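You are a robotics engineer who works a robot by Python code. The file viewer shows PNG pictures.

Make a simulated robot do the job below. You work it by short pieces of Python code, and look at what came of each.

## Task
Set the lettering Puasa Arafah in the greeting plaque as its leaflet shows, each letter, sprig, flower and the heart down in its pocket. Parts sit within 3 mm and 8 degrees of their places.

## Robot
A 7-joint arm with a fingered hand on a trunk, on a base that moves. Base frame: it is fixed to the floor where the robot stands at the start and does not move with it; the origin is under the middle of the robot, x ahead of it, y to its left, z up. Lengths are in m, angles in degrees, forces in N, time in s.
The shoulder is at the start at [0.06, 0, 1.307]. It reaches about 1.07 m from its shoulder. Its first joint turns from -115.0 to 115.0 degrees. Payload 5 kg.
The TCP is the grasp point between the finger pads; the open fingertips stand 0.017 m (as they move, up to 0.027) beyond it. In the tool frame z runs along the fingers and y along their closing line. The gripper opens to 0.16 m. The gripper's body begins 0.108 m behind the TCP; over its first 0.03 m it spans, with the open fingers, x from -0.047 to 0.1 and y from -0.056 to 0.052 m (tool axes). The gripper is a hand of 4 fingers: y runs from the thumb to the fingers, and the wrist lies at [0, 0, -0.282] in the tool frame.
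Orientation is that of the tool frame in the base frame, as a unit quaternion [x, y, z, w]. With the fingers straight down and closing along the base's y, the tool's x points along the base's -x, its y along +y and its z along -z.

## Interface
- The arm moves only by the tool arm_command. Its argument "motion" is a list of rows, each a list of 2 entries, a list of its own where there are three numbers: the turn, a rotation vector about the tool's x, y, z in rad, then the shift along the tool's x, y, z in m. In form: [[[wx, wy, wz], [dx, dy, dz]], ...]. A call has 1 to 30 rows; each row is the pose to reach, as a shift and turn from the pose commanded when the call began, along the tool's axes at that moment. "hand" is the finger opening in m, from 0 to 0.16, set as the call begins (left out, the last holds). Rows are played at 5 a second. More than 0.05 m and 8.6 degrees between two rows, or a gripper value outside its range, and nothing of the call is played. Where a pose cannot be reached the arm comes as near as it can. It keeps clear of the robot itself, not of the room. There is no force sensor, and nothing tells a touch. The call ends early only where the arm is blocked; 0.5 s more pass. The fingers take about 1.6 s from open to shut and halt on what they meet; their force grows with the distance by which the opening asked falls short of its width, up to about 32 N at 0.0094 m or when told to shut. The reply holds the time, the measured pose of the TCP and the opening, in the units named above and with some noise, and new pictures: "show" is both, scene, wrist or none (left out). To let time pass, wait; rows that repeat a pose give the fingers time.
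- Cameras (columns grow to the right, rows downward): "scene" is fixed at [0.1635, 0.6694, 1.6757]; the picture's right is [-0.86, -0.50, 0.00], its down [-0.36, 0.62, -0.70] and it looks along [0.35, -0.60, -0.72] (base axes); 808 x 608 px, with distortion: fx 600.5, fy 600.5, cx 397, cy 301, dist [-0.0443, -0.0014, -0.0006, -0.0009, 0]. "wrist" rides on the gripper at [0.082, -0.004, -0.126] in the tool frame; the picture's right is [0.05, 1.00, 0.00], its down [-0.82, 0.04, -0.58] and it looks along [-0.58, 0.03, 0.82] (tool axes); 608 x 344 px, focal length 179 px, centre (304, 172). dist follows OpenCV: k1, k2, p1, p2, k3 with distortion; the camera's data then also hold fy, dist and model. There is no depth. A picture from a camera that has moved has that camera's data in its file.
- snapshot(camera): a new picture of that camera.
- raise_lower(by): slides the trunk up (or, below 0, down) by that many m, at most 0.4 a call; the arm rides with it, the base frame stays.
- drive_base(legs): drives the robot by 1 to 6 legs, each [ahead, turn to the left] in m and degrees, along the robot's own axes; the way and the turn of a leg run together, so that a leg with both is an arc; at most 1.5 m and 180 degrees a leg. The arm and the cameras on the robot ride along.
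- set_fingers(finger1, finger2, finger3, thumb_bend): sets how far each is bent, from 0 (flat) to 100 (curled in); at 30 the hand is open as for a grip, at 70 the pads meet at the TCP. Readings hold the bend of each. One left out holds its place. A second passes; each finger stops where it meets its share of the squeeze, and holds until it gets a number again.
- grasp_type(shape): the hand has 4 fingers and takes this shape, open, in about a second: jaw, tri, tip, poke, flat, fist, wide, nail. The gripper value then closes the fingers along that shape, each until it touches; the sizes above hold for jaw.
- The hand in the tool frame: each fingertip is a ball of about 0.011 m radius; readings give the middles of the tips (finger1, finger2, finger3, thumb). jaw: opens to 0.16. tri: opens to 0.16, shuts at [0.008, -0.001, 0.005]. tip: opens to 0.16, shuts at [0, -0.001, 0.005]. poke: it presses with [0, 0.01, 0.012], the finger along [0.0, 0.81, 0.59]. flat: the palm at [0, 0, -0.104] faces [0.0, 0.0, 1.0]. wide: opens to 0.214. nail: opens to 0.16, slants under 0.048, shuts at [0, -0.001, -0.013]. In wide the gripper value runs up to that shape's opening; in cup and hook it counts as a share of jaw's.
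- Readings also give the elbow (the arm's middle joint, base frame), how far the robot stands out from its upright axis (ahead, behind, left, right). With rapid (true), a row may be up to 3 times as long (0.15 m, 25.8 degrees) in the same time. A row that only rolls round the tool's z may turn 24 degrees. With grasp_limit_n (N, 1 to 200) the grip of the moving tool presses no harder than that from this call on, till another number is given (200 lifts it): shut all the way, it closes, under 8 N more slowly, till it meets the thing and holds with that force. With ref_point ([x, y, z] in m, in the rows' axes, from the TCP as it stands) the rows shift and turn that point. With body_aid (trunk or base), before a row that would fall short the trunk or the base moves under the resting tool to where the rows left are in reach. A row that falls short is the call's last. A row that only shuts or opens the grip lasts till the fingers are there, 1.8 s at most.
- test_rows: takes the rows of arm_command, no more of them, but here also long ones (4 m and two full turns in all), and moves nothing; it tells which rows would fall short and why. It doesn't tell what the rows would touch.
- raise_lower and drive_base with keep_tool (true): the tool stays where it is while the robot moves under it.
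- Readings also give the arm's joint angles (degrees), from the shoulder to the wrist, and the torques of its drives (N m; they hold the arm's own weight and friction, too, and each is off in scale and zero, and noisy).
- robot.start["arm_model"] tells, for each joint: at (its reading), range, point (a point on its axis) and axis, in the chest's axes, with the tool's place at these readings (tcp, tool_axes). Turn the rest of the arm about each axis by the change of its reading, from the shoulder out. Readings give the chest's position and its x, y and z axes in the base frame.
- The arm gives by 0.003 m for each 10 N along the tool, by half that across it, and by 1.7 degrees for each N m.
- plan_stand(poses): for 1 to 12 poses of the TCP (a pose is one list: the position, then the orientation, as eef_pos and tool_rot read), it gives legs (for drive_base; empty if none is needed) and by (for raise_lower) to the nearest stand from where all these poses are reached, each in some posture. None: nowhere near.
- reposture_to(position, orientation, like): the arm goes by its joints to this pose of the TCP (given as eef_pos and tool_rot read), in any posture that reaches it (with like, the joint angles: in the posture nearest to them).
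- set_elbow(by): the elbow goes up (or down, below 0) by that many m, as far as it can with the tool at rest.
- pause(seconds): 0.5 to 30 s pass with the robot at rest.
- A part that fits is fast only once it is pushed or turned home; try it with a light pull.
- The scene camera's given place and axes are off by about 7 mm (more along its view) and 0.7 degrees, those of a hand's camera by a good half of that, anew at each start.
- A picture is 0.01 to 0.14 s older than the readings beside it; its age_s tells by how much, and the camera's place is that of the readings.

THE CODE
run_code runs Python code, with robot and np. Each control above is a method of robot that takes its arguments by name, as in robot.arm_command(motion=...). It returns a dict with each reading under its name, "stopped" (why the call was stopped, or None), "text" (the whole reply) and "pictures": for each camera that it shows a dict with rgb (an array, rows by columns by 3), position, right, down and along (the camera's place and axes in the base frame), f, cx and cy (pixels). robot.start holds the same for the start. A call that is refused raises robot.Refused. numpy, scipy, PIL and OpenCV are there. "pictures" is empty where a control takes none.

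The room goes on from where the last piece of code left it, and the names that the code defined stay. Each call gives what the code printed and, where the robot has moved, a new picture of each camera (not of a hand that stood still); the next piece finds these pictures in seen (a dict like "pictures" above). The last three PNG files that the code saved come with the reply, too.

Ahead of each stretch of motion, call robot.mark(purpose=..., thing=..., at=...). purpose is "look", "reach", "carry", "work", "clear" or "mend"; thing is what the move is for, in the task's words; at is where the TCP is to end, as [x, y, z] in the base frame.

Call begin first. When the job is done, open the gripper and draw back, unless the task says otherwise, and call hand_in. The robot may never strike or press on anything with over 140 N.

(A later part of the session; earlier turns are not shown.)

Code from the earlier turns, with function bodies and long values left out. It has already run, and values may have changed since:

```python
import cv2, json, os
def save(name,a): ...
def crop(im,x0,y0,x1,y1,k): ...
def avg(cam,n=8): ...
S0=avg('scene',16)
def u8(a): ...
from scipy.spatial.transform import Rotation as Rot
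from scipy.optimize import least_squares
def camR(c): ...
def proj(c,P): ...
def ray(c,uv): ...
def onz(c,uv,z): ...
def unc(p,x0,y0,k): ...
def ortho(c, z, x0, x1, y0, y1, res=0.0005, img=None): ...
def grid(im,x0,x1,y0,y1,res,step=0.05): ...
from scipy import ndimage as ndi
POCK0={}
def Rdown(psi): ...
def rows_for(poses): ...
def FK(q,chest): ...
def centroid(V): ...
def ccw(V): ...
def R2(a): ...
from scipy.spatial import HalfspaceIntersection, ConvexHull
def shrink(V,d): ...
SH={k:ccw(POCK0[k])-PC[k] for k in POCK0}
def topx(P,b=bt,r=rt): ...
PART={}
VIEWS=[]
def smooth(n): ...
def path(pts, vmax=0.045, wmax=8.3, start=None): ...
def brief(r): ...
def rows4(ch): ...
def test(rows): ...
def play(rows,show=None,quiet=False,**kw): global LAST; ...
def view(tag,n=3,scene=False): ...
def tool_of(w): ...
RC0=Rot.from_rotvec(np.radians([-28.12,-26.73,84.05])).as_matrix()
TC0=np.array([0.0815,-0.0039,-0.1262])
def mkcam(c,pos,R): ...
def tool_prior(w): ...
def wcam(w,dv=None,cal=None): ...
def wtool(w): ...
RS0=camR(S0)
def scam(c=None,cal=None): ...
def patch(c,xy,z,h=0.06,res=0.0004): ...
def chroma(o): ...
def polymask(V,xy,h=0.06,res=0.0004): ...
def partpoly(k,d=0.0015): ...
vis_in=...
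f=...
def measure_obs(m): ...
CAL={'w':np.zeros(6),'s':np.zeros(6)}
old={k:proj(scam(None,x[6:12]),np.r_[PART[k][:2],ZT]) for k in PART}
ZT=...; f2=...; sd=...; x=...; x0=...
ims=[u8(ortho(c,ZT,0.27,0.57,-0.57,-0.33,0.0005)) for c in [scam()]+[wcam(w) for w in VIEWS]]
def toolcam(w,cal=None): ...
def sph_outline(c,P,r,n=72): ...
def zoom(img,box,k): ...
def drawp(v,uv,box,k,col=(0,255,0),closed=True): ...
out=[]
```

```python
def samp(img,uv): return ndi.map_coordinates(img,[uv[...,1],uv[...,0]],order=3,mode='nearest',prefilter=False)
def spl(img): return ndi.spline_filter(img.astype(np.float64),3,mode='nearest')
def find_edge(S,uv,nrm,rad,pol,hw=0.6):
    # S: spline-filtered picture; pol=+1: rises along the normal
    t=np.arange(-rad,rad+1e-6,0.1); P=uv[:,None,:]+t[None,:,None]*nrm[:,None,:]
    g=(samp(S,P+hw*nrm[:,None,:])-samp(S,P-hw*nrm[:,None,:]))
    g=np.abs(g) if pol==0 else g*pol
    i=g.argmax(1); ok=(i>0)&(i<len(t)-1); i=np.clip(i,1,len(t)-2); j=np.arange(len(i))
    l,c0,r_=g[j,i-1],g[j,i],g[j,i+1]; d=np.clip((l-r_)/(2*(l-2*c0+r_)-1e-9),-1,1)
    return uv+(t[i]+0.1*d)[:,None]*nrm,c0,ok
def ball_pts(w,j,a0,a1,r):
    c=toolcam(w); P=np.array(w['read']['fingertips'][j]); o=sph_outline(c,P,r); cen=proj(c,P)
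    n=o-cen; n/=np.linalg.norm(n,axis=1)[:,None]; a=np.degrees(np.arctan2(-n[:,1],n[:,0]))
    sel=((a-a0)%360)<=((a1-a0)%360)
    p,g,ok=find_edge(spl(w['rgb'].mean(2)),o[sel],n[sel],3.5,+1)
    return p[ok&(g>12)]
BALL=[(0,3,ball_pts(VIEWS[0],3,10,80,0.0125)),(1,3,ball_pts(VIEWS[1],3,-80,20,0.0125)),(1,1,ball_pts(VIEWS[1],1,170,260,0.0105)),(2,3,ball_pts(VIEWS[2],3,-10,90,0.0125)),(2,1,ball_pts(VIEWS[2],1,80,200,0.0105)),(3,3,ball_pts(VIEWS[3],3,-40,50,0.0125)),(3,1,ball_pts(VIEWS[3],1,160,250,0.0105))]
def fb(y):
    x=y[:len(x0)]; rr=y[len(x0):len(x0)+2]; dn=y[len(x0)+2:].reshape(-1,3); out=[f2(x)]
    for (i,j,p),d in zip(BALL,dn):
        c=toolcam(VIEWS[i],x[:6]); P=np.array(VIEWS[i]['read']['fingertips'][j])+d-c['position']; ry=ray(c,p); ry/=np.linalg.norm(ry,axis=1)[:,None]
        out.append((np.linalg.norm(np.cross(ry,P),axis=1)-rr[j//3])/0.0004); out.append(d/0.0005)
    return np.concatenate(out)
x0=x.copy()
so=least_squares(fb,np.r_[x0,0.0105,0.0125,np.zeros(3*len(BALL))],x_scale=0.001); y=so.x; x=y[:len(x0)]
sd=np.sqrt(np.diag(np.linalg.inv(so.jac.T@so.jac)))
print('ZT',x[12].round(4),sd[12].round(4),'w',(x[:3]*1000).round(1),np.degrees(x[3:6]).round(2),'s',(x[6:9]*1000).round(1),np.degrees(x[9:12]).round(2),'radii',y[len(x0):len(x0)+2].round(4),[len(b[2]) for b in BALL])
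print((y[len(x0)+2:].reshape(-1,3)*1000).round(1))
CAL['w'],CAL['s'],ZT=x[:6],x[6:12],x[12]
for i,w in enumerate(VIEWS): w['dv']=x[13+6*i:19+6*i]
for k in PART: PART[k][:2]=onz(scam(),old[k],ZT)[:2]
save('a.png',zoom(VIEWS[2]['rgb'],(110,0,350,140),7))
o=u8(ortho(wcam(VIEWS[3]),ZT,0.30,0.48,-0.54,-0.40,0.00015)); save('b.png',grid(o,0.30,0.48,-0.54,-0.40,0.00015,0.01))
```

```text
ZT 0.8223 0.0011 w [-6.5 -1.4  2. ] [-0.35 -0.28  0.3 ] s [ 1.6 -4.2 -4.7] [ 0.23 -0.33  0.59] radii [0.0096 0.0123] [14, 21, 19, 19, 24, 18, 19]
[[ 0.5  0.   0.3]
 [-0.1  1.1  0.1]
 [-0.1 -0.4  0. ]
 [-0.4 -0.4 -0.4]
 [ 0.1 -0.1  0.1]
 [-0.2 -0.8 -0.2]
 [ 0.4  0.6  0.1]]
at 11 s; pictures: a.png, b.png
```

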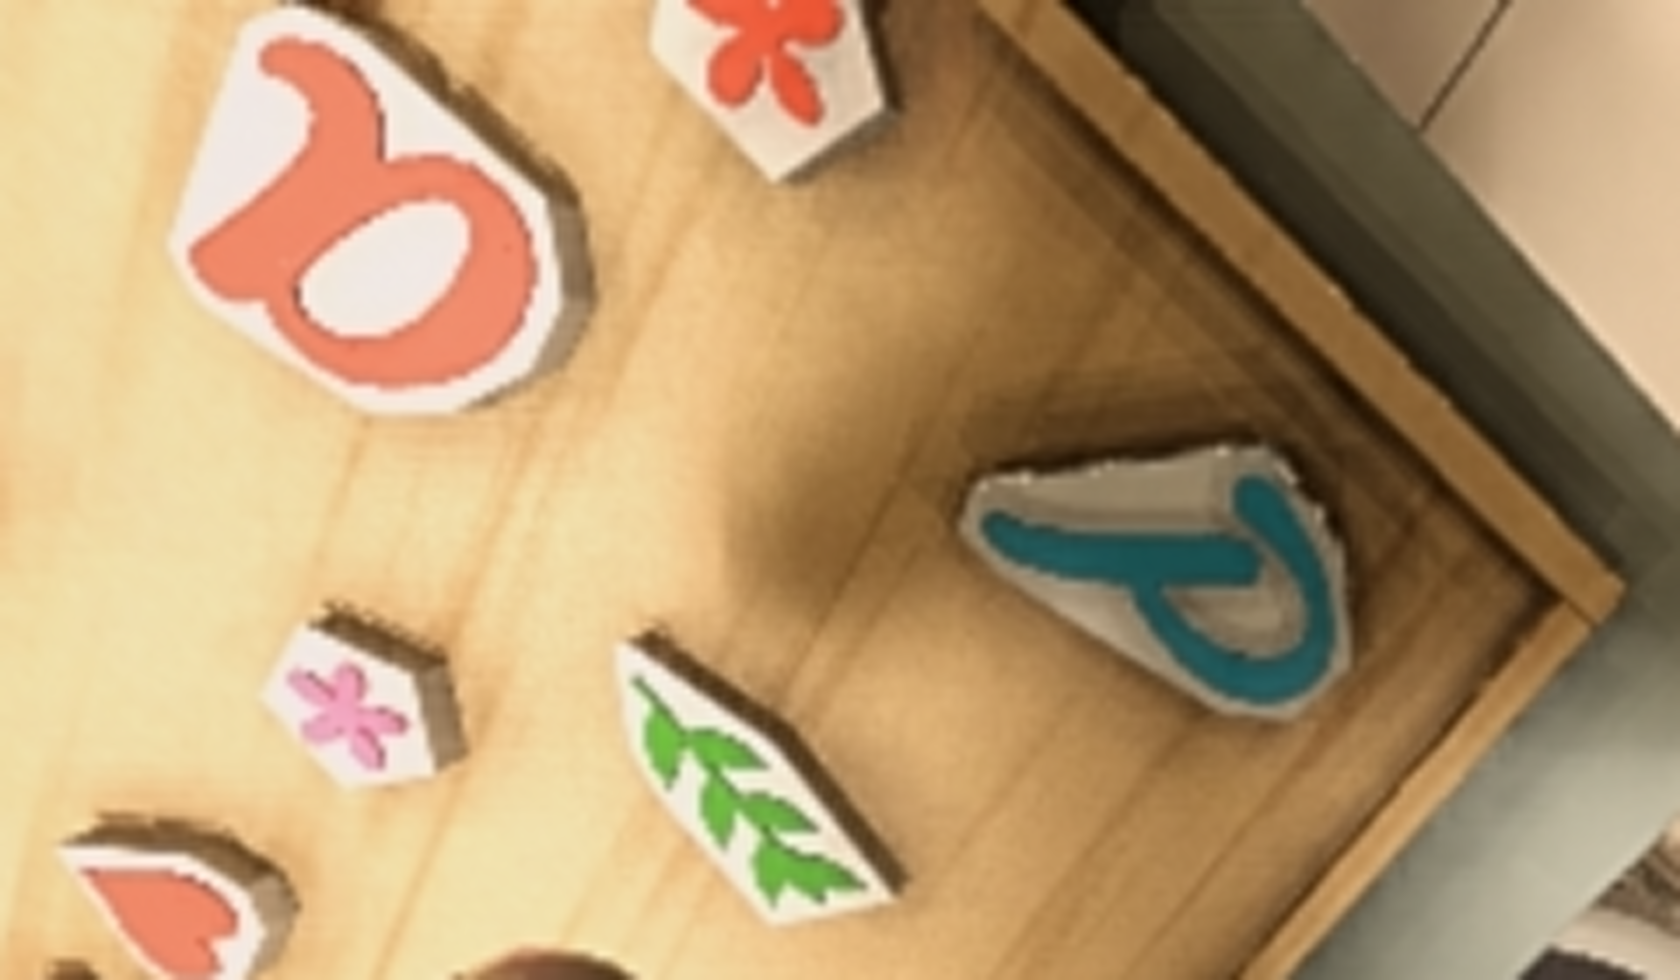

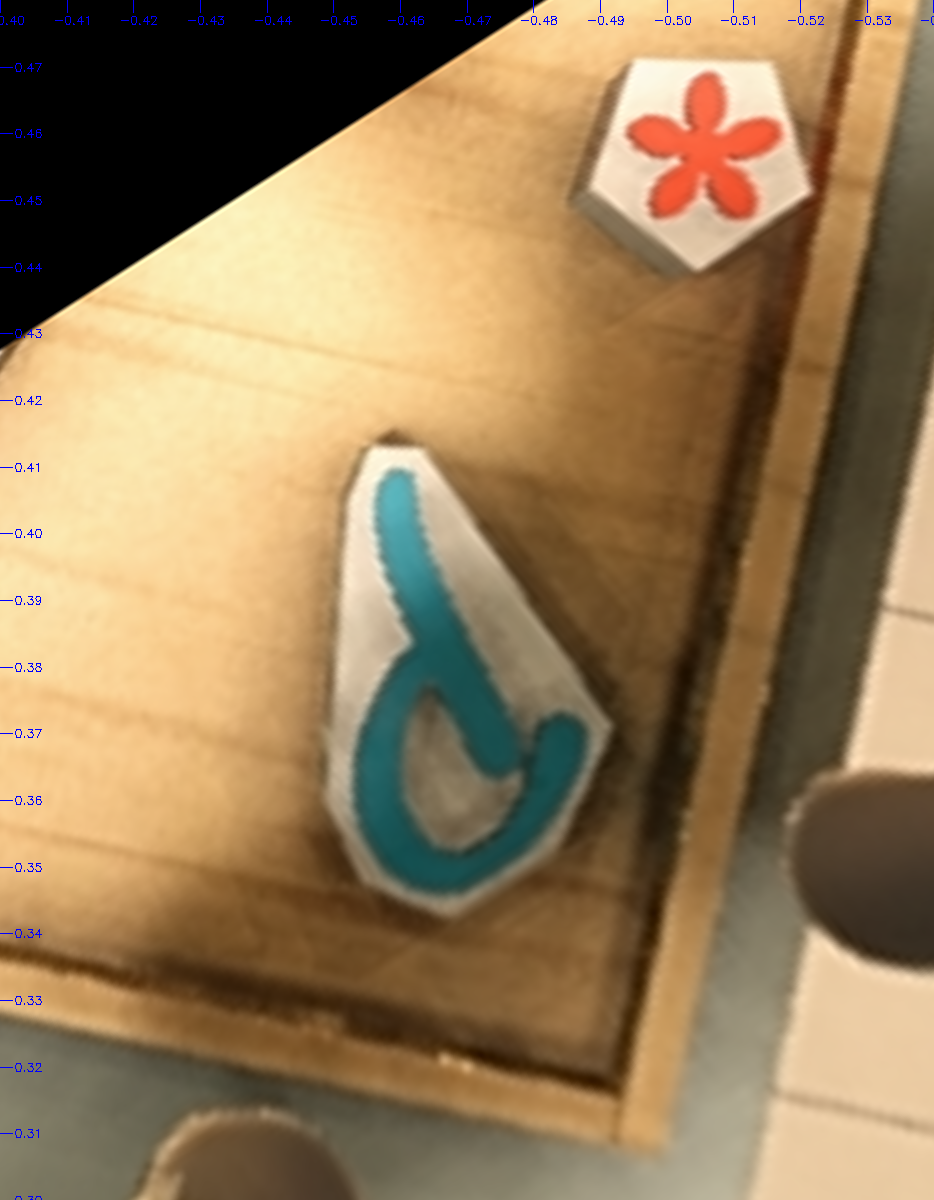

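```python
def height(c,top_uv,bot_uv,z):
    P=onz(c,top_uv,z); r=least_squares(lambda h:proj(c,P-[0,0,h[0]])-bot_uv,[0.01],x_scale=0.001); return round(r.x[0]*1000,1),r.fun.round(2)
c=wcam(VIEWS[2])
for a,b in [((436,772),(466,757)),((412,672),(447,660)),((563,300),(596,292)),((547,200),(582,195)),((264,925),(296,908))]:
    print(height(c,unc(a,110,0,7),unc(b,110,0,7),ZT))
def tri(obs,P0=(0.5,-0.3,0.82)):
    r=least_squares(lambda P:np.concatenate([proj(c,P)-np.array(uv) for c,uv in obs]),P0,x_scale=0.001); return r.x.round(4),r.fun.round(2)
print('rim outer corner',tri([(wcam(VIEWS[2]),unc((1628,585),110,0,7)),(wcam(VIEWS[3]),unc((688,1063),230,50,9)),(scam(),unc((1392,411),330,140,5))]))
print('rim inner corner',tri([(wcam(VIEWS[2]),unc((1562,596),110,0,7)),(wcam(VIEWS[3]),unc((683,998),230,50,9))]))
print('table corner',tri([(wcam(VIEWS[2]),unc((936,228),0,0,2.5)),(wcam(VIEWS[3]),unc((595,1245),230,50,9)),(wcam(VIEWS[1]),unc((880,188),0,0,2.5))]))
ims=[zoom(S0['rgb'],(430,225,550,315),12)]
save('a.png',ims[0])
# plaque height: compare rectified wrist and scene pictures
outs=[]
for z in (0.812,0.816,0.820):
    outs.append(np.hstack([grid(ortho(c,z,0.46,0.84,-0.02,0.50,0.001),0.46,0.84,-0.02,0.50,0.001) for c in (scam(),wcam(VIEWS[1]),wcam(VIEWS[2]))]))
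save('b.png',np.vstack(outs))
```

```text
(np.float64(10.0), array([-0.03, -0.06]))
(np.float64(10.8), array([-0.1 , -0.24]))
(np.float64(10.7), array([0.  , 1.13]))
(np.float64(10.4), array([-0.16,  1.31]))
(np.float64(9.5), array([-0.09, -0.16]))
rim outer corner (array([ 0.303 , -0.5026,  0.8145]), array([-0.4 , -0.06,  0.08,  0.05,  0.66,  0.08]))
rim inner corner (array([ 0.3122, -0.4956,  0.8149]), array([ 0.02,  0.04,  0.04, -0.02]))
table corner (array([ 0.2541, -0.515 ,  0.7998]), array([ 0.01, -0.62, -0.31,  0.18, -0.22,  0.48]))
at 11 s; pictures: a.png, b.png
```

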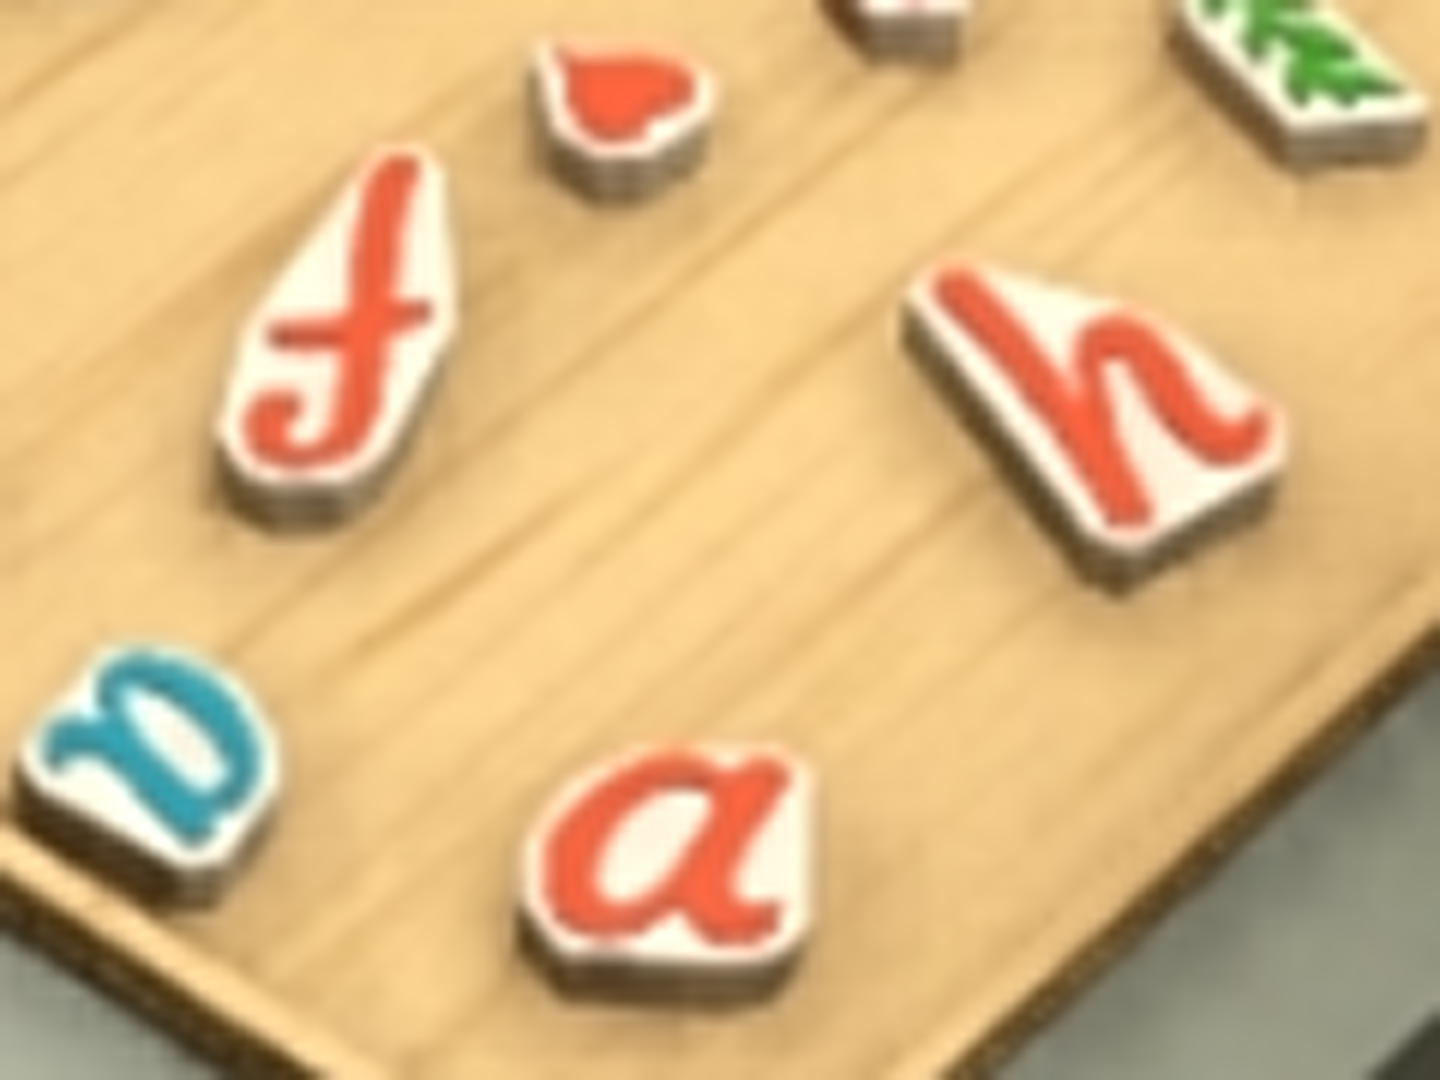

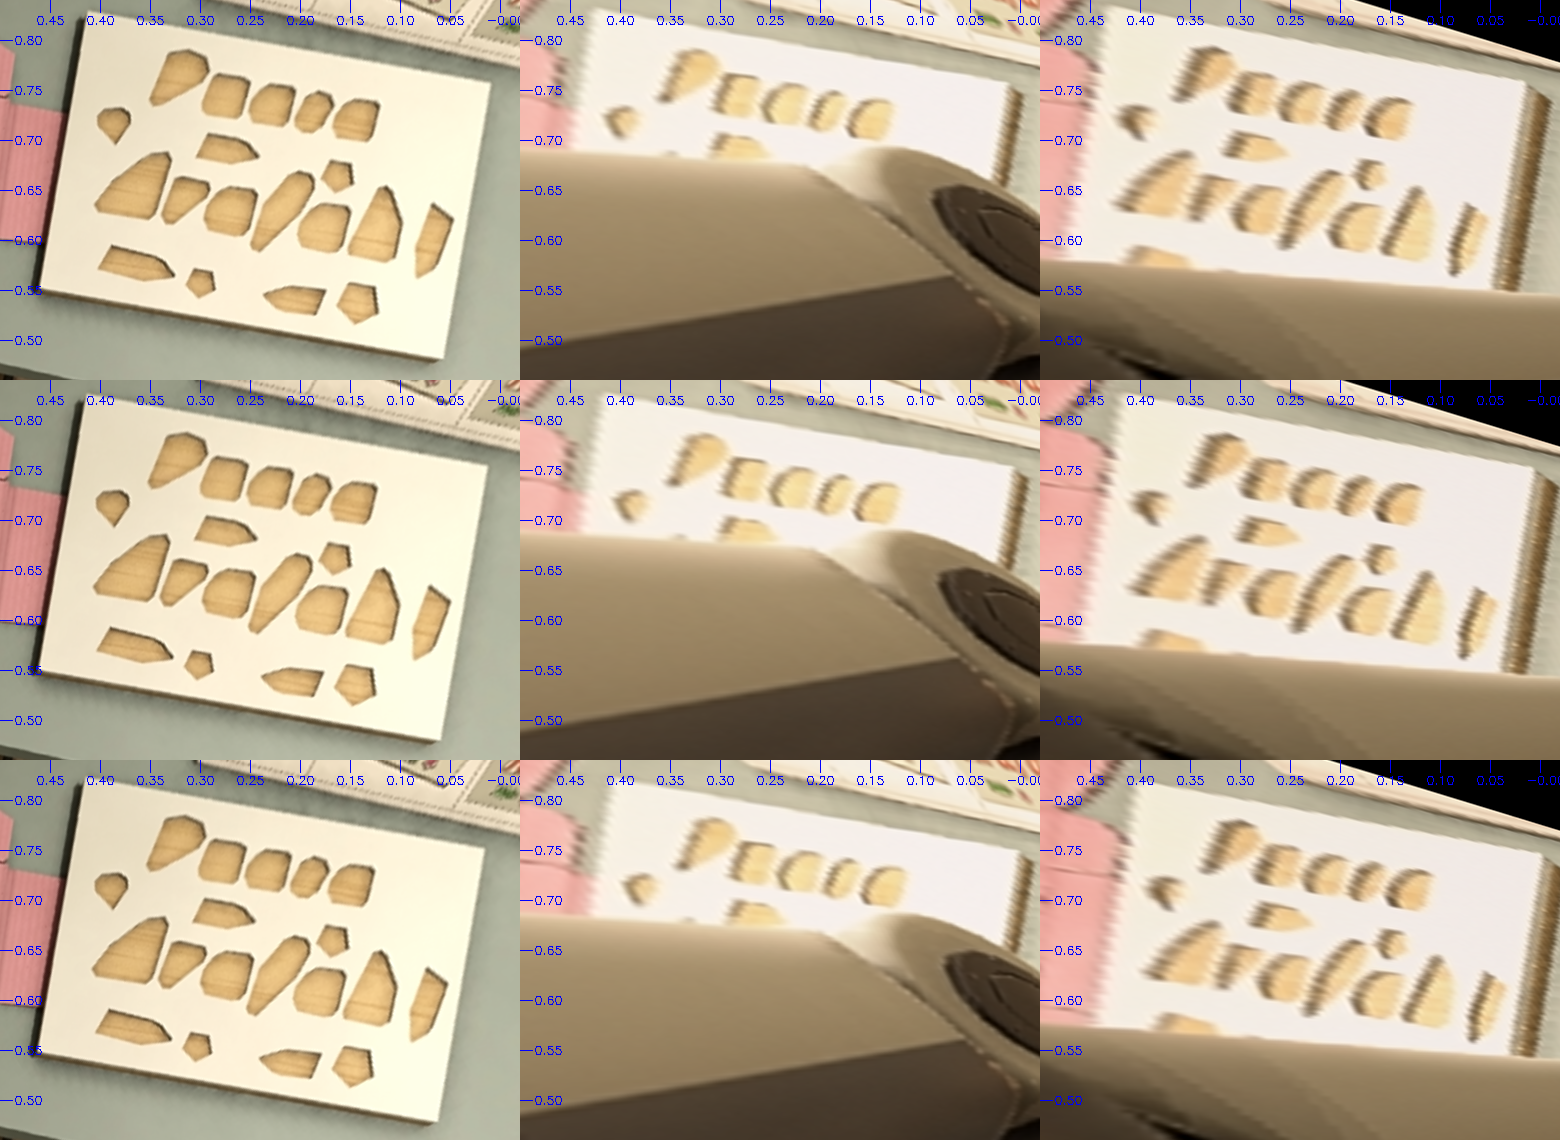

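```python
def hp(o):
    g=np.log(o[...,2]+20).astype(np.float32); return cv2.GaussianBlur(g,(0,0),1.5)-cv2.GaussianBlur(g,(0,0),7)
bx=(0.335,0.62,-0.50,-0.28); rs=0.0005
n0=ortho(wcam(VIEWS[1]),0.81,*bx,rs).shape[:2]
Mk=np.ones(n0,np.uint8)
for k in PART:
    cv2.fillPoly(Mk,[np.round(topx(partpoly(k,-0.02),bx,rs)).astype(np.int32)],0)
cv2.fillPoly(Mk,[np.round(topx(np.array([[0.3,-0.47],[0.62,-0.54],[0.62,-0.6],[0.3,-0.6]]),bx,rs)).astype(np.int32)],0)
cv2.fillPoly(Mk,[np.round(topx(np.array([[0.3,-0.28],[0.385,-0.28],[0.335,-0.5],[0.3,-0.5]]),bx,rs)).astype(np.int32)],0)
for a,b in [(1,2),(1,3),(2,3),(1,-1),(2,-1)]:
    res_=[]; zs=np.arange(0.798,0.8161,0.001)
    for z in zs:
        ca=wcam(VIEWS[a]); cb=scam() if b<0 else wcam(VIEWS[b])
        A=ortho(ca,z,*bx,rs); B=ortho(cb,z,*bx,rs)
        ok=(A[...,0]>170)&(B[...,0]>170); ok=ndi.binary_erosion(ok,iterations=20)&(Mk>0)
        res_.append(np.corrcoef(hp(A)[ok],hp(B)[ok])[0,1])
    print(a,b,ok.sum(),zs[np.argmax(res_)].round(4),np.round(res_,2))
c=scam()
print(height(c,unc((690,953),430,225,12),unc((684,1008),430,225,12),ZT),height(c,unc((1127,545),430,225,12),unc((1117,598),430,225,12),ZT))
```

```text
code19:3: RuntimeWarning: invalid value encountered in log
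  g=np.log(o[...,2]+20).astype(np.float32); return cv2.GaussianBlur(g,(0,0),1.5)-cv2.GaussianBlur(g,(0,0),7)
1 2 43368 0.808 [0.63 0.67 0.7  0.74 0.76 0.79 0.8  0.82 0.83 0.84 0.84 0.84 0.83 0.81 0.79 0.76 0.72 0.68 0.64]
1 3 15585 0.798 [nan nan nan nan nan nan nan nan nan nan nan nan nan nan nan nan nan nan nan]
2 3 9621 0.798 [nan nan nan nan nan nan nan nan nan nan nan nan nan nan nan nan nan nan nan]
1 -1 61307 0.798 [  nan   nan   nan -0.09 -0.05   nan   nan   nan  0.44   nan   nan  0.78   nan   nan   nan  0.27  0.11   nan -0.15]
2 -1 43368 0.809 [-0.08 -0.09 -0.08 -0.07 -0.04  0.    0.06  0.16  0.32  0.52  0.67  0.7   0.63  0.53  0.44  0.36  0.27  0.18  0.11]
(np.float64(13.0), array([-0.17, -0.03])) (np.float64(12.6), array([-0.04, -0.01]))
at 11 s; pictures: none, as the robot has not moved
```

```python
ZF=0.8088; TH=0.013; ZP=0.814
def edges_of(V):
    e=np.roll(V,-1,0)-V; L=np.linalg.norm(e,axis=1); t=e/L[:,None]; return t,np.c_[t[:,1],-t[:,0]],L
def outline(V,step=0.001,margin=0.0008):
    t,n,L=edges_of(V); P=[];N=[];I=[]
    for i in range(len(V)):
        m=max(1,int((L[i]-2*margin)/step)+1); u=np.linspace(margin,L[i]-margin,m) if (m>1) else np.array([L[i]/2])
        P.append(V[i]+u[:,None]*t[i]); N.append(np.tile(n[i],(m,1))); I+=[i]*m
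    return np.vstack(P),np.vstack(N),np.array(I)
def img_normals(c,P3,N3,up=(0,0,1)):
    T3=np.cross(up,N3); uv=proj(c,P3); tt=proj(c,P3+1e-4*T3)-uv; nn=proj(c,P3+1e-4*N3)-uv
    n=np.c_[tt[:,1],-tt[:,0]]; n/=np.linalg.norm(n,axis=1)[:,None]; n*=np.sign((n*nn).sum(1))[:,None]
    return uv,n,(n*nn).sum(1)/1e-4
def Sb(w):
    if 'Sb' not in w: w['Sb']=spl(w['rgb'][...,2])
    return w['Sb']
def z3(P,z): return np.c_[P,np.full(len(P),z)]
def edge_pts(c,S,V,z,rad,pol,step=0.001,margin=0.0008,gmin=12):
    P,N,I=outline(V,step,margin); uv,n,sc=img_normals(c,z3(P,z),z3(N,0))
    p,g,ok=find_edge(S,uv,n,rad,pol); H,W=S.shape
    ok&=(g>gmin)&(uv[:,0]>3)&(uv[:,0]<W-4)&(uv[:,1]>3)&(uv[:,1]<H-4)
    return p,g,ok,P,N,I,sc
def place2(V,q): return V@R2(q[2]).T+q[:2]
def fit_pose2(c,S,V,q,z,pol=-1,rads=(4,3,2,1.5),free_off=True):
    q=np.array(q,float); off=0
    for rad in rads:
        p,g,ok,P,N,I,sc=edge_pts(c,S,place2(V,q),z,rad,pol); X=onz(c,p[ok],z)[:,:2]; I=I[ok]
        def rf(y):
            W=place2(V,y); n=edges_of(W)[1]; return (((X-W[I])*n[I]).sum(1)-(y[3] if free_off else 0))*1000
        r=least_squares(rf,np.r_[q,off],loss='cauchy',f_scale=0.2*rad,x_scale=[1e-3,1e-3,1,1e-3]); q=r.x[:3]; off=r.x[3]
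    return q,off,1.48*np.median(np.abs(r.fun)),ok.mean()
def seg_poly(X,pen=0.55e-6):
    # ordered boundary points -> polygon, by dynamic programming
    n=len(X); a=np.roll(X,-4,0)-X; b=X-np.roll(X,4,0)
    s0=np.argmax(np.abs(np.arctan2(a[:,0]*b[:,1]-a[:,1]*b[:,0],(a*b).sum(1)))); X=np.roll(X,-s0,0)
    C=np.cumsum(np.vstack([np.zeros(5),np.c_[X,X**2,X[:,0]*X[:,1]]]),0); best=np.full(n+1,1e9); best[0]=0; prev=np.zeros(n+1,int)
    for j in range(4,n+1):
        i=np.arange(0,j-3); m=(j-i)[:,None]; S=(C[j]-C[i])/m
        vx,vy,vxy=S[:,2]-S[:,0]**2,S[:,3]-S[:,1]**2,S[:,4]-S[:,0]*S[:,1]
        e=((vx+vy)/2-np.sqrt(((vx-vy)/2)**2+vxy**2))*m[:,0]+best[i]+pen; best[j]=e.min(); prev[j]=i[e.argmin()]
    j=n; hs=[]; cen=X.mean(0)
    while j>0:
        Y=X[prev[j]:j]; mu=Y.mean(0); nn=np.linalg.svd(Y-mu)[2][1]; nn*=np.sign(nn@(mu-cen)); hs.append(np.r_[nn,-nn@mu]); j=prev[j]
    h=HalfspaceIntersection(np.array(hs),cen).intersections; return h[ConvexHull(h).vertices]
def drop_short(V,minL=0.002,minA=5):
    while True:
        t,n,L=edges_of(V); a=np.degrees(np.arccos(np.clip((t*np.roll(t,1,0)).sum(1),-1,1)))
        if a.min()<minA: V=np.delete(V,a.argmin(),0); continue
        i=L.argmin()
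        if L[i]<minL: j=(i+1)%len(V); V=V.copy(); V[i]=(V[i]+V[j])/2; V=np.delete(V,j,0); continue
        return V
def refine_poly(c,S,V,z,pol=-1,rads=(1.5,1.2)):
    for rad in rads:
        p,g,ok,P,N,I,sc=edge_pts(c,S,V,z,rad,pol,0.0004); X=onz(c,p[ok],z)[:,:2]; I=I[ok]; V0=V
        def rf(y):
            W=y.reshape(-1,2); n=edges_of(W)[1]; return np.r_[((X-W[I])*n[I]).sum(1)*1000,(W-V0).ravel()*100]
        r=least_squares(rf,V.ravel(),loss='cauchy',f_scale=0.2,x_scale=1e-3); V=r.x.reshape(-1,2)
    return V,1.48*np.median(np.abs(r.fun[:len(X)]))
MOD={}; POSE={}
ZTOP=ZT-0.0004
def model_part(k,w,pen=0.55e-6,show=True):
    c=wcam(w); S=Sb(w); V=shrink(SH[k],0.0012)
    q,off,e,fr=fit_pose2(c,S,V,PART[k],ZTOP); W=shrink(place2(V,q),-off)
    for rad in (2.2,1.6):
        p,g,ok,*_=edge_pts(c,S,W,ZTOP,rad,-1,0.0006,0.0003); X=onz(c,p[ok],ZTOP)[:,:2]; cen=X.mean(0)
        X=X[np.argsort(np.arctan2(*(X-cen).T[::-1]))]
        W=drop_short(seg_poly(X,pen))
    W,e2=refine_poly(c,S,W,ZTOP)
    q[:2]=centroid(W)[0]; MOD[k]=(W-q[:2])@R2(q[2]); POSE[k]=q
    print(k,'pose',q.round(4),'vs scene mm',((q[:2]-PART[k][:2])*1000).round(1),'off',round(off*1000,2),'res',round(e,2),round(e2,2),'n',len(W))
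    t,n,L=edges_of(MOD[k]); print('  normals',np.degrees(np.arctan2(n[:,1],n[:,0])).round(0),'len',(L*1000).round(1))
    return W
def show_ortho(c,z,xy,polys=(),circles=(),h=0.06,res=0.00015):
    b=(xy[0]-h,xy[0]+h,xy[1]-h,xy[1]+h); o=u8(ortho(c,z,*b,res)).copy()
    for V,col in polys:
        cv2.polylines(o,[np.round(topx(V,b,res)*16).astype(np.int32)],True,col,1,cv2.LINE_AA,4)
    for p,r,col in circles:
        cv2.circle(o,tuple(int(v) for v in topx(np.array([p[:2]]),b,res)[0]),int(r/res),col,1,cv2.LINE_AA)
    return o
def chord(V,p,az):
    # where the line through p along az leaves the polygon: (t+, t-, angle+, angle-, distance to the nearest corners)
    d=np.array([np.cos(np.radians(az)),np.sin(np.radians(az))]); t,n,L=edges_of(V); out=[]
    for sg in(1,-1):
        den=n@(sg*d); tt=np.where(den>1e-6,((V-p)*n).sum(1)/np.maximum(den,1e-6),9); i=tt.argmin(); X=p+sg*d*tt[i]; u=(X-V[i])@t[i]
        out.append((X,np.degrees(np.arcsin(sg*(d[0]*n[i,1]-d[1]*n[i,0]))),min(u,L[i]-u),n[i]))
    return out
w=VIEWS[3]; W=model_part('P',w)
ch=chord(W,np.array([0.3677,-0.4689]),297.3); print(ch)
save('a.png',show_ortho(wcam(w),ZTOP,POSE['P'][:2],[(W,(255,0,0))],[(ch[0][0]+ch[0][3]*0.0105,0.0105,(0,255,0)),(ch[1][0]+ch[1][3]*0.0125,0.0125,(0,255,255))]))
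print(wtool(w)[0],w['cmd'])
```

```text
P pose [   0.3655   -0.4709 -122.2081] vs scene mm [-9.1 -5.2] off 1.01 res 0.18 0.13 n 8
  normals [  66.  156. -170.   83. -125.  -81.  -25.    8.] len [25.5 22.  23.4  2.  12.4 14.5 19.5 20.1]
[(array([ 0.35816146, -0.45041941]), np.float64(23.207634079081643), np.float64(0.0005200227970918155), array([ 0.77170933, -0.6359754 ])), (array([ 0.35850899, -0.45109274]), np.float64(-49.15360103918933), np.float64(0.0007307639322799916), array([0.37223628, 0.928138  ]))]
[ 0.35041073 -0.46912159  0.88504563] (array([ 0.35 , -0.469,  0.885]), 300.0)
at 11 s; pictures: a.png
```

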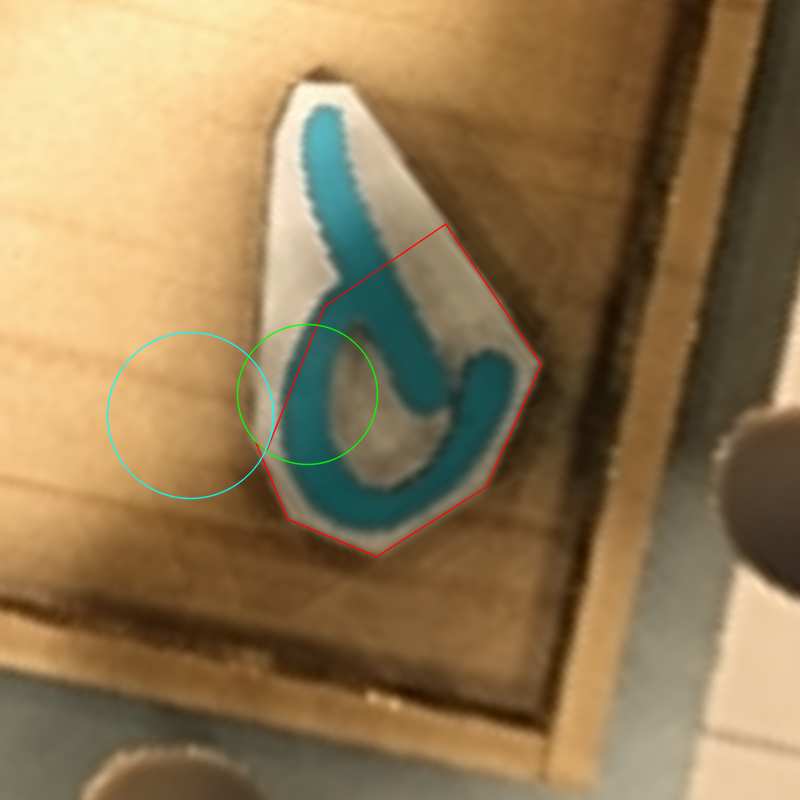

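```python
def reduce_poly(V,nmax=8,tol=2.0e-6):
    V=ccw(V)
    while len(V)>5:
        t,n,L=edges_of(V); N=len(V); cand=[]
        for i in range(N):
            a,b=(i-1)%N,(i+1)%N; cr=t[a,0]*t[b,1]-t[a,1]*t[b,0]
            if cr>0.05:
                X=np.linalg.solve(np.array([n[a],n[b]]),[n[a]@V[i],n[b]@V[b]]); h=(X-V[i])@n[i]
                W=V.copy(); W[i]=X; cand.append((abs(h)*L[i]/2,np.delete(W,b,0)))
            e=V[b]-V[a]; u=V[i]-V[a]; cand.append((abs(e[0]*u[1]-e[1]*u[0])/2,np.delete(V,i,0)))
        c,W=min(cand,key=lambda z:z[0])
        if N<=nmax and c>tol: break
        V=W
    return V
s_raw=mkcam(S0,S0['position'],RS0); sc=scam(); PK={}
for k in POCK0:
    V=ccw(onz(sc,proj(s_raw,z3(POCK0[k],0.825)),ZP)[:,:2])
    V=reduce_poly(V,5 if k[:2]=='fl' else 8)
    V,e=refine_poly(sc,Sb(S0),V,ZP,+1,(1.2,1.0,1.0)); PK[k]=V
    t,n,L=edges_of(V); print(k,len(V),round(e,2),np.degrees(np.arctan2(n[:,1],n[:,0])).round(0),(L*1000).round(1))
b=(0.49,0.81,0.02,0.43); res=0.00025; o=u8(ortho(sc,ZP,*b,res)).copy()
for k,V in PK.items():
    cv2.polylines(o,[np.round(topx(V,b,res)*16).astype(np.int32)],True,(255,0,0),1,cv2.LINE_AA,4)
    for p in topx(V,b,res): cv2.circle(o,tuple(int(v) for v in p),2,(0,0,255),-1)
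save('a.png',o)
PC={k:centroid(v)[0] for k,v in PK.items()}; SH={k:PK[k]-PC[k] for k in PK}
def model_part(k,w):
    c=wcam(w); S=Sb(w); V=shrink(SH[k],0.001)
    q,off,e,fr=fit_pose2(c,S,V,PART[k],ZTOP,rads=(3,2,1.5,1.5)); W=shrink(place2(V,q),-off)
    W,e2=refine_poly(c,S,W,ZTOP,rads=(1.5,1.2,1.2))
    MOD[k]=(W-q[:2])@R2(q[2]); POSE[k]=q
    print(k,'pose',q.round(4),'vs scene mm',((q[:2]-PART[k][:2])*1000).round(1),'clearance',round(1-off*1000,2),'res',round(e,2),round(e2,2),'n',len(W))
    t,n,L=edges_of(MOD[k]); print('  normals',np.degrees(np.arctan2(n[:,1],n[:,0])).round(0),'len',(L*1000).round(1))
    return W
w=VIEWS[3]; W=model_part('P',w)
ch=chord(W,np.array([0.3677,-0.4689]),297.3); print(ch)
save('b.png',show_ortho(wcam(w),ZTOP,POSE['P'][:2],[(W,(255,0,0))],[(ch[0][0]+ch[0][3]*0.0105,0.0105,(0,255,0)),(ch[1][0]+ch[1][3]*0.0125,0.0125,(0,255,255))]))
```

```text
P 8 0.13 [   9.   67.  120. -172. -151. -124.  -77.  -24.] [20.2 50.8  8.2  8.4 46.5 13.8 14.5 19.9]
u 8 0.11 [  67.  131.  172. -140. -106.  -34.   -8.   27.] [33.6 10.7 30.7  6.3 34.4  9.4 25.2  6.4]
a1 8 0.08 [  49.   75.  110.  172. -134. -104.   -7.   34.] [13.7 11.4 12.7 30.7  8.7 35.4 28.1 11.4]
s 8 0.14 [  24.   63.  141.  176. -144. -120.  -72.  -20.] [14.2 31.2 13.7 10.5 12.1 23.5 11.7 13. ]
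a2 8 0.11 [  25.   53.   73.  111.  172. -128. -103.   -7.] [12.3 14.3 11.5 12.9 31.4  9.  34.3 26.3]
heart 7 0.11 [  45.   93.  134. -124.  -86.  -35.    5.] [10.  10.1 26.6 26.6  9.9 10.2 17.9]
sp1 8 0.1 [-168. -135.  -50.  -37.  -24.  -10.   63.  169.] [27.   3.7 16.1  3.4  9.9 30.2 27.7 36.1]
A 8 0.13 [  36.   52.  120.  171. -139. -107.  -67.    5.] [44.7 31.1  9.2 51.   9.3 55.3 10.2 19. ]
r 8 0.09 [  16.   69.  116.  178. -141. -114.  -73.  -13.] [ 8.4 38.9 10.6  8.4 43.1  8.6  7.9 26.4]
a3 8 0.1 [  52.   76.  112.  167. -133. -104.   -7.   24.] [18.3 13.  13.1 33.8 13.2 39.9 30.1 12.9]
f 8 0.14 [  23.   49.   72.  158. -136. -120.  -88.  -16.] [11.5 38.7 45.9 12.1 56.5 27.9 14.2 16. ]
a4 8 0.12 [  51.   77.  108.  167. -131. -104.   -7.   32.] [16.9 12.  13.2 34.7 12.8 40.2 31.6 13.6]
h 8 0.12 [  62.  105.  167. -153. -102.  -72.  -45.   13.] [68.   7.4 37.2 12.  35.1 33.1  8.5  8.5]
sp2 8 0.11 [  69.   90.  105. -150. -126. -110.  -38.   -8.] [46.6 27.4  5.5 19.7  8.1 46.5 25.9  2.3]
flr 5 0.14 [ 135. -154.  -83.  -10.   62.] [21.3 20.9 21.  21.4 21.3]
sp3 8 0.1 [ 165. -173. -104.  -53.  -30.  -14.   59.  115.] [46.5 30.9  3.1 16.9 10.8 45.2 26.7  1.7]
fls 5 0.11 [ 134. -154.  -80.  -10.   63.] [19.  19.3 18.8 19.1 19. ]
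sp4 8 0.12 [ 138.  157.  174. -113.   -7.   16.   26.  121.] [14.3  9.5 31.6 28.1 36.6 23.3  6.1  5.2]
flb 5 0.16 [  63.  135. -155.  -83.  -10.] [27.3 26.7 26.2 27.2 27.2]
P pose [   0.3749   -0.467  -122.9484] vs scene mm [ 0.4 -1.2] clearance 0.34 res 0.13 0.11 n 8
  normals [ -24.    9.   67.  120. -170. -151. -124.  -80.] len [19.5 20.2 50.8  7.8  9.  45.3 13.2 14.5]
[(array([ 0.37738927, -0.48767262]), np.float64(7.065318310992572), np.float64(0.007859648029423192), array([ 0.56446745, -0.82545533])), (array([ 0.35782228, -0.44976226]), np.float64(-4.397833879070469), np.float64(0.0021496320234414995), array([-0.38915878,  0.92117069]))]
at 11 s; pictures: a.png, b.png
```

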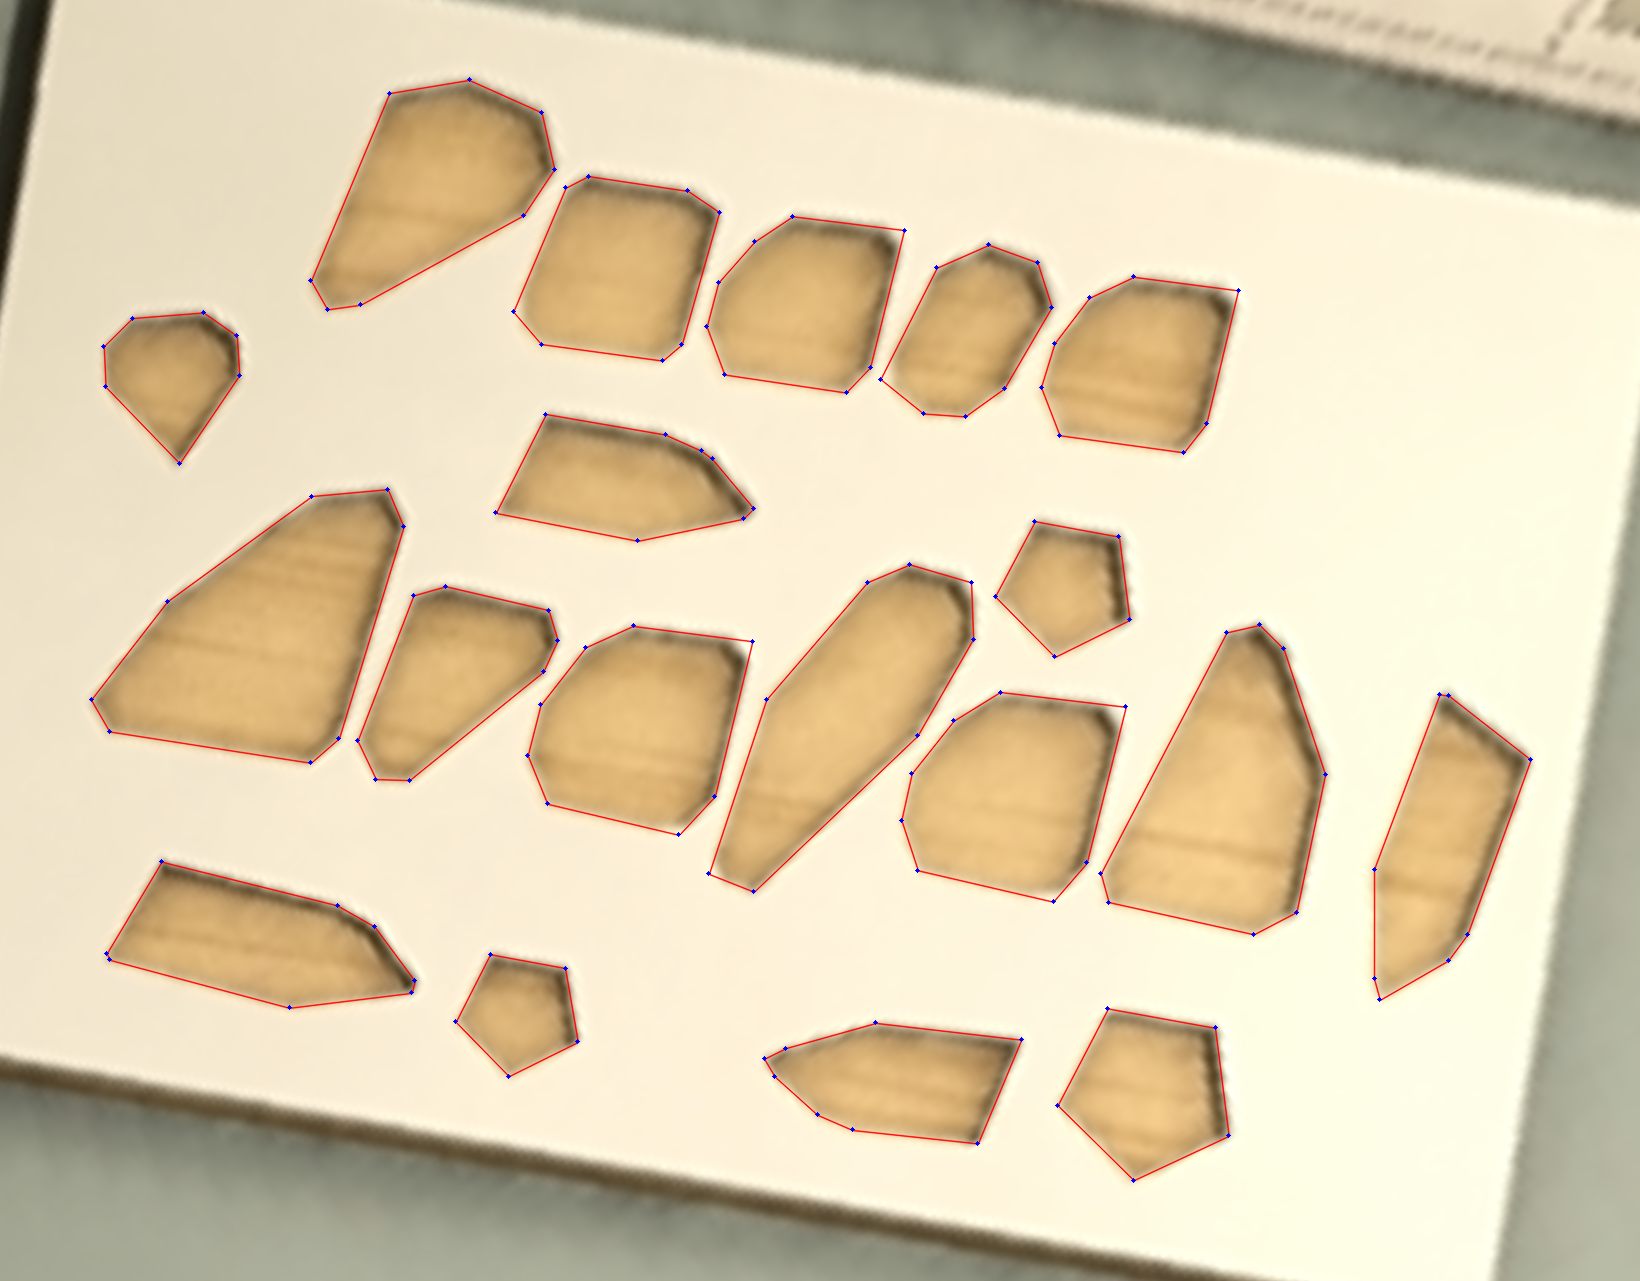

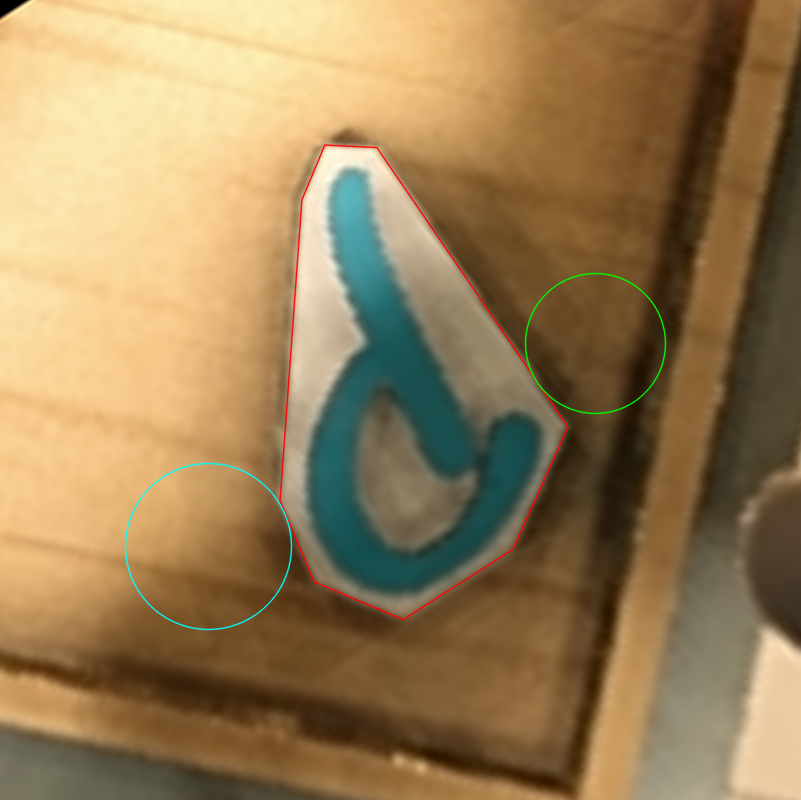

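```python
g=np.array([0.3666,-0.4692]); robot.mark(purpose='reach',thing='letter P',at=[g[0],g[1],0.827])
rows=np.vstack([path([(g[0],g[1],0.850,297.5)],vmax=0.015),[[g[0],g[1],z,297.5] for z in (0.842,0.835,0.830,0.827,0.827)]])
r=play(rows,hand=0.050)
w=view('P_down',scene=True); print(r['joint torques'])
save('a.png',zoom(w['rgb'],(220,70,390,200),8))
save('b.png',zoom(w['scene']['rgb'],(520,160,640,260),10))
w['prior']=tool_prior(w); print(w['prior'][0],tool_of(w)[0])
```

```text
t 12.6 stopped None pos [0.3682, -0.4688, 0.827] err mm [1.6 0.4 0. ] rot err [-0.11 -0.03  0.16] open 0.0489
   q [67.9, 46.7, 14.5, 99.7, -28.9, 41.7, 8.7] chest [0.0012, -0.0006, 1.1666] base [0.0019, -0.0003, -0.1] 
   tips [[0.03, 0.1241, -0.0153], [0.0003, 0.0351, 0.007], [-0.0299, 0.1245, -0.0151], [-0.0002, -0.0385, 0.0035]] bend [2.0, 58.0, 2.0, 58.0]
[0.12, -27.27, 3.11, -8.48, 0.07, -0.04, 0.37]
[ 0.36743471 -0.46903827  0.82682093] [ 0.36750413 -0.46911482  0.82646279]
at 13 s; pictures: scene, wrist, a.png, b.png
```

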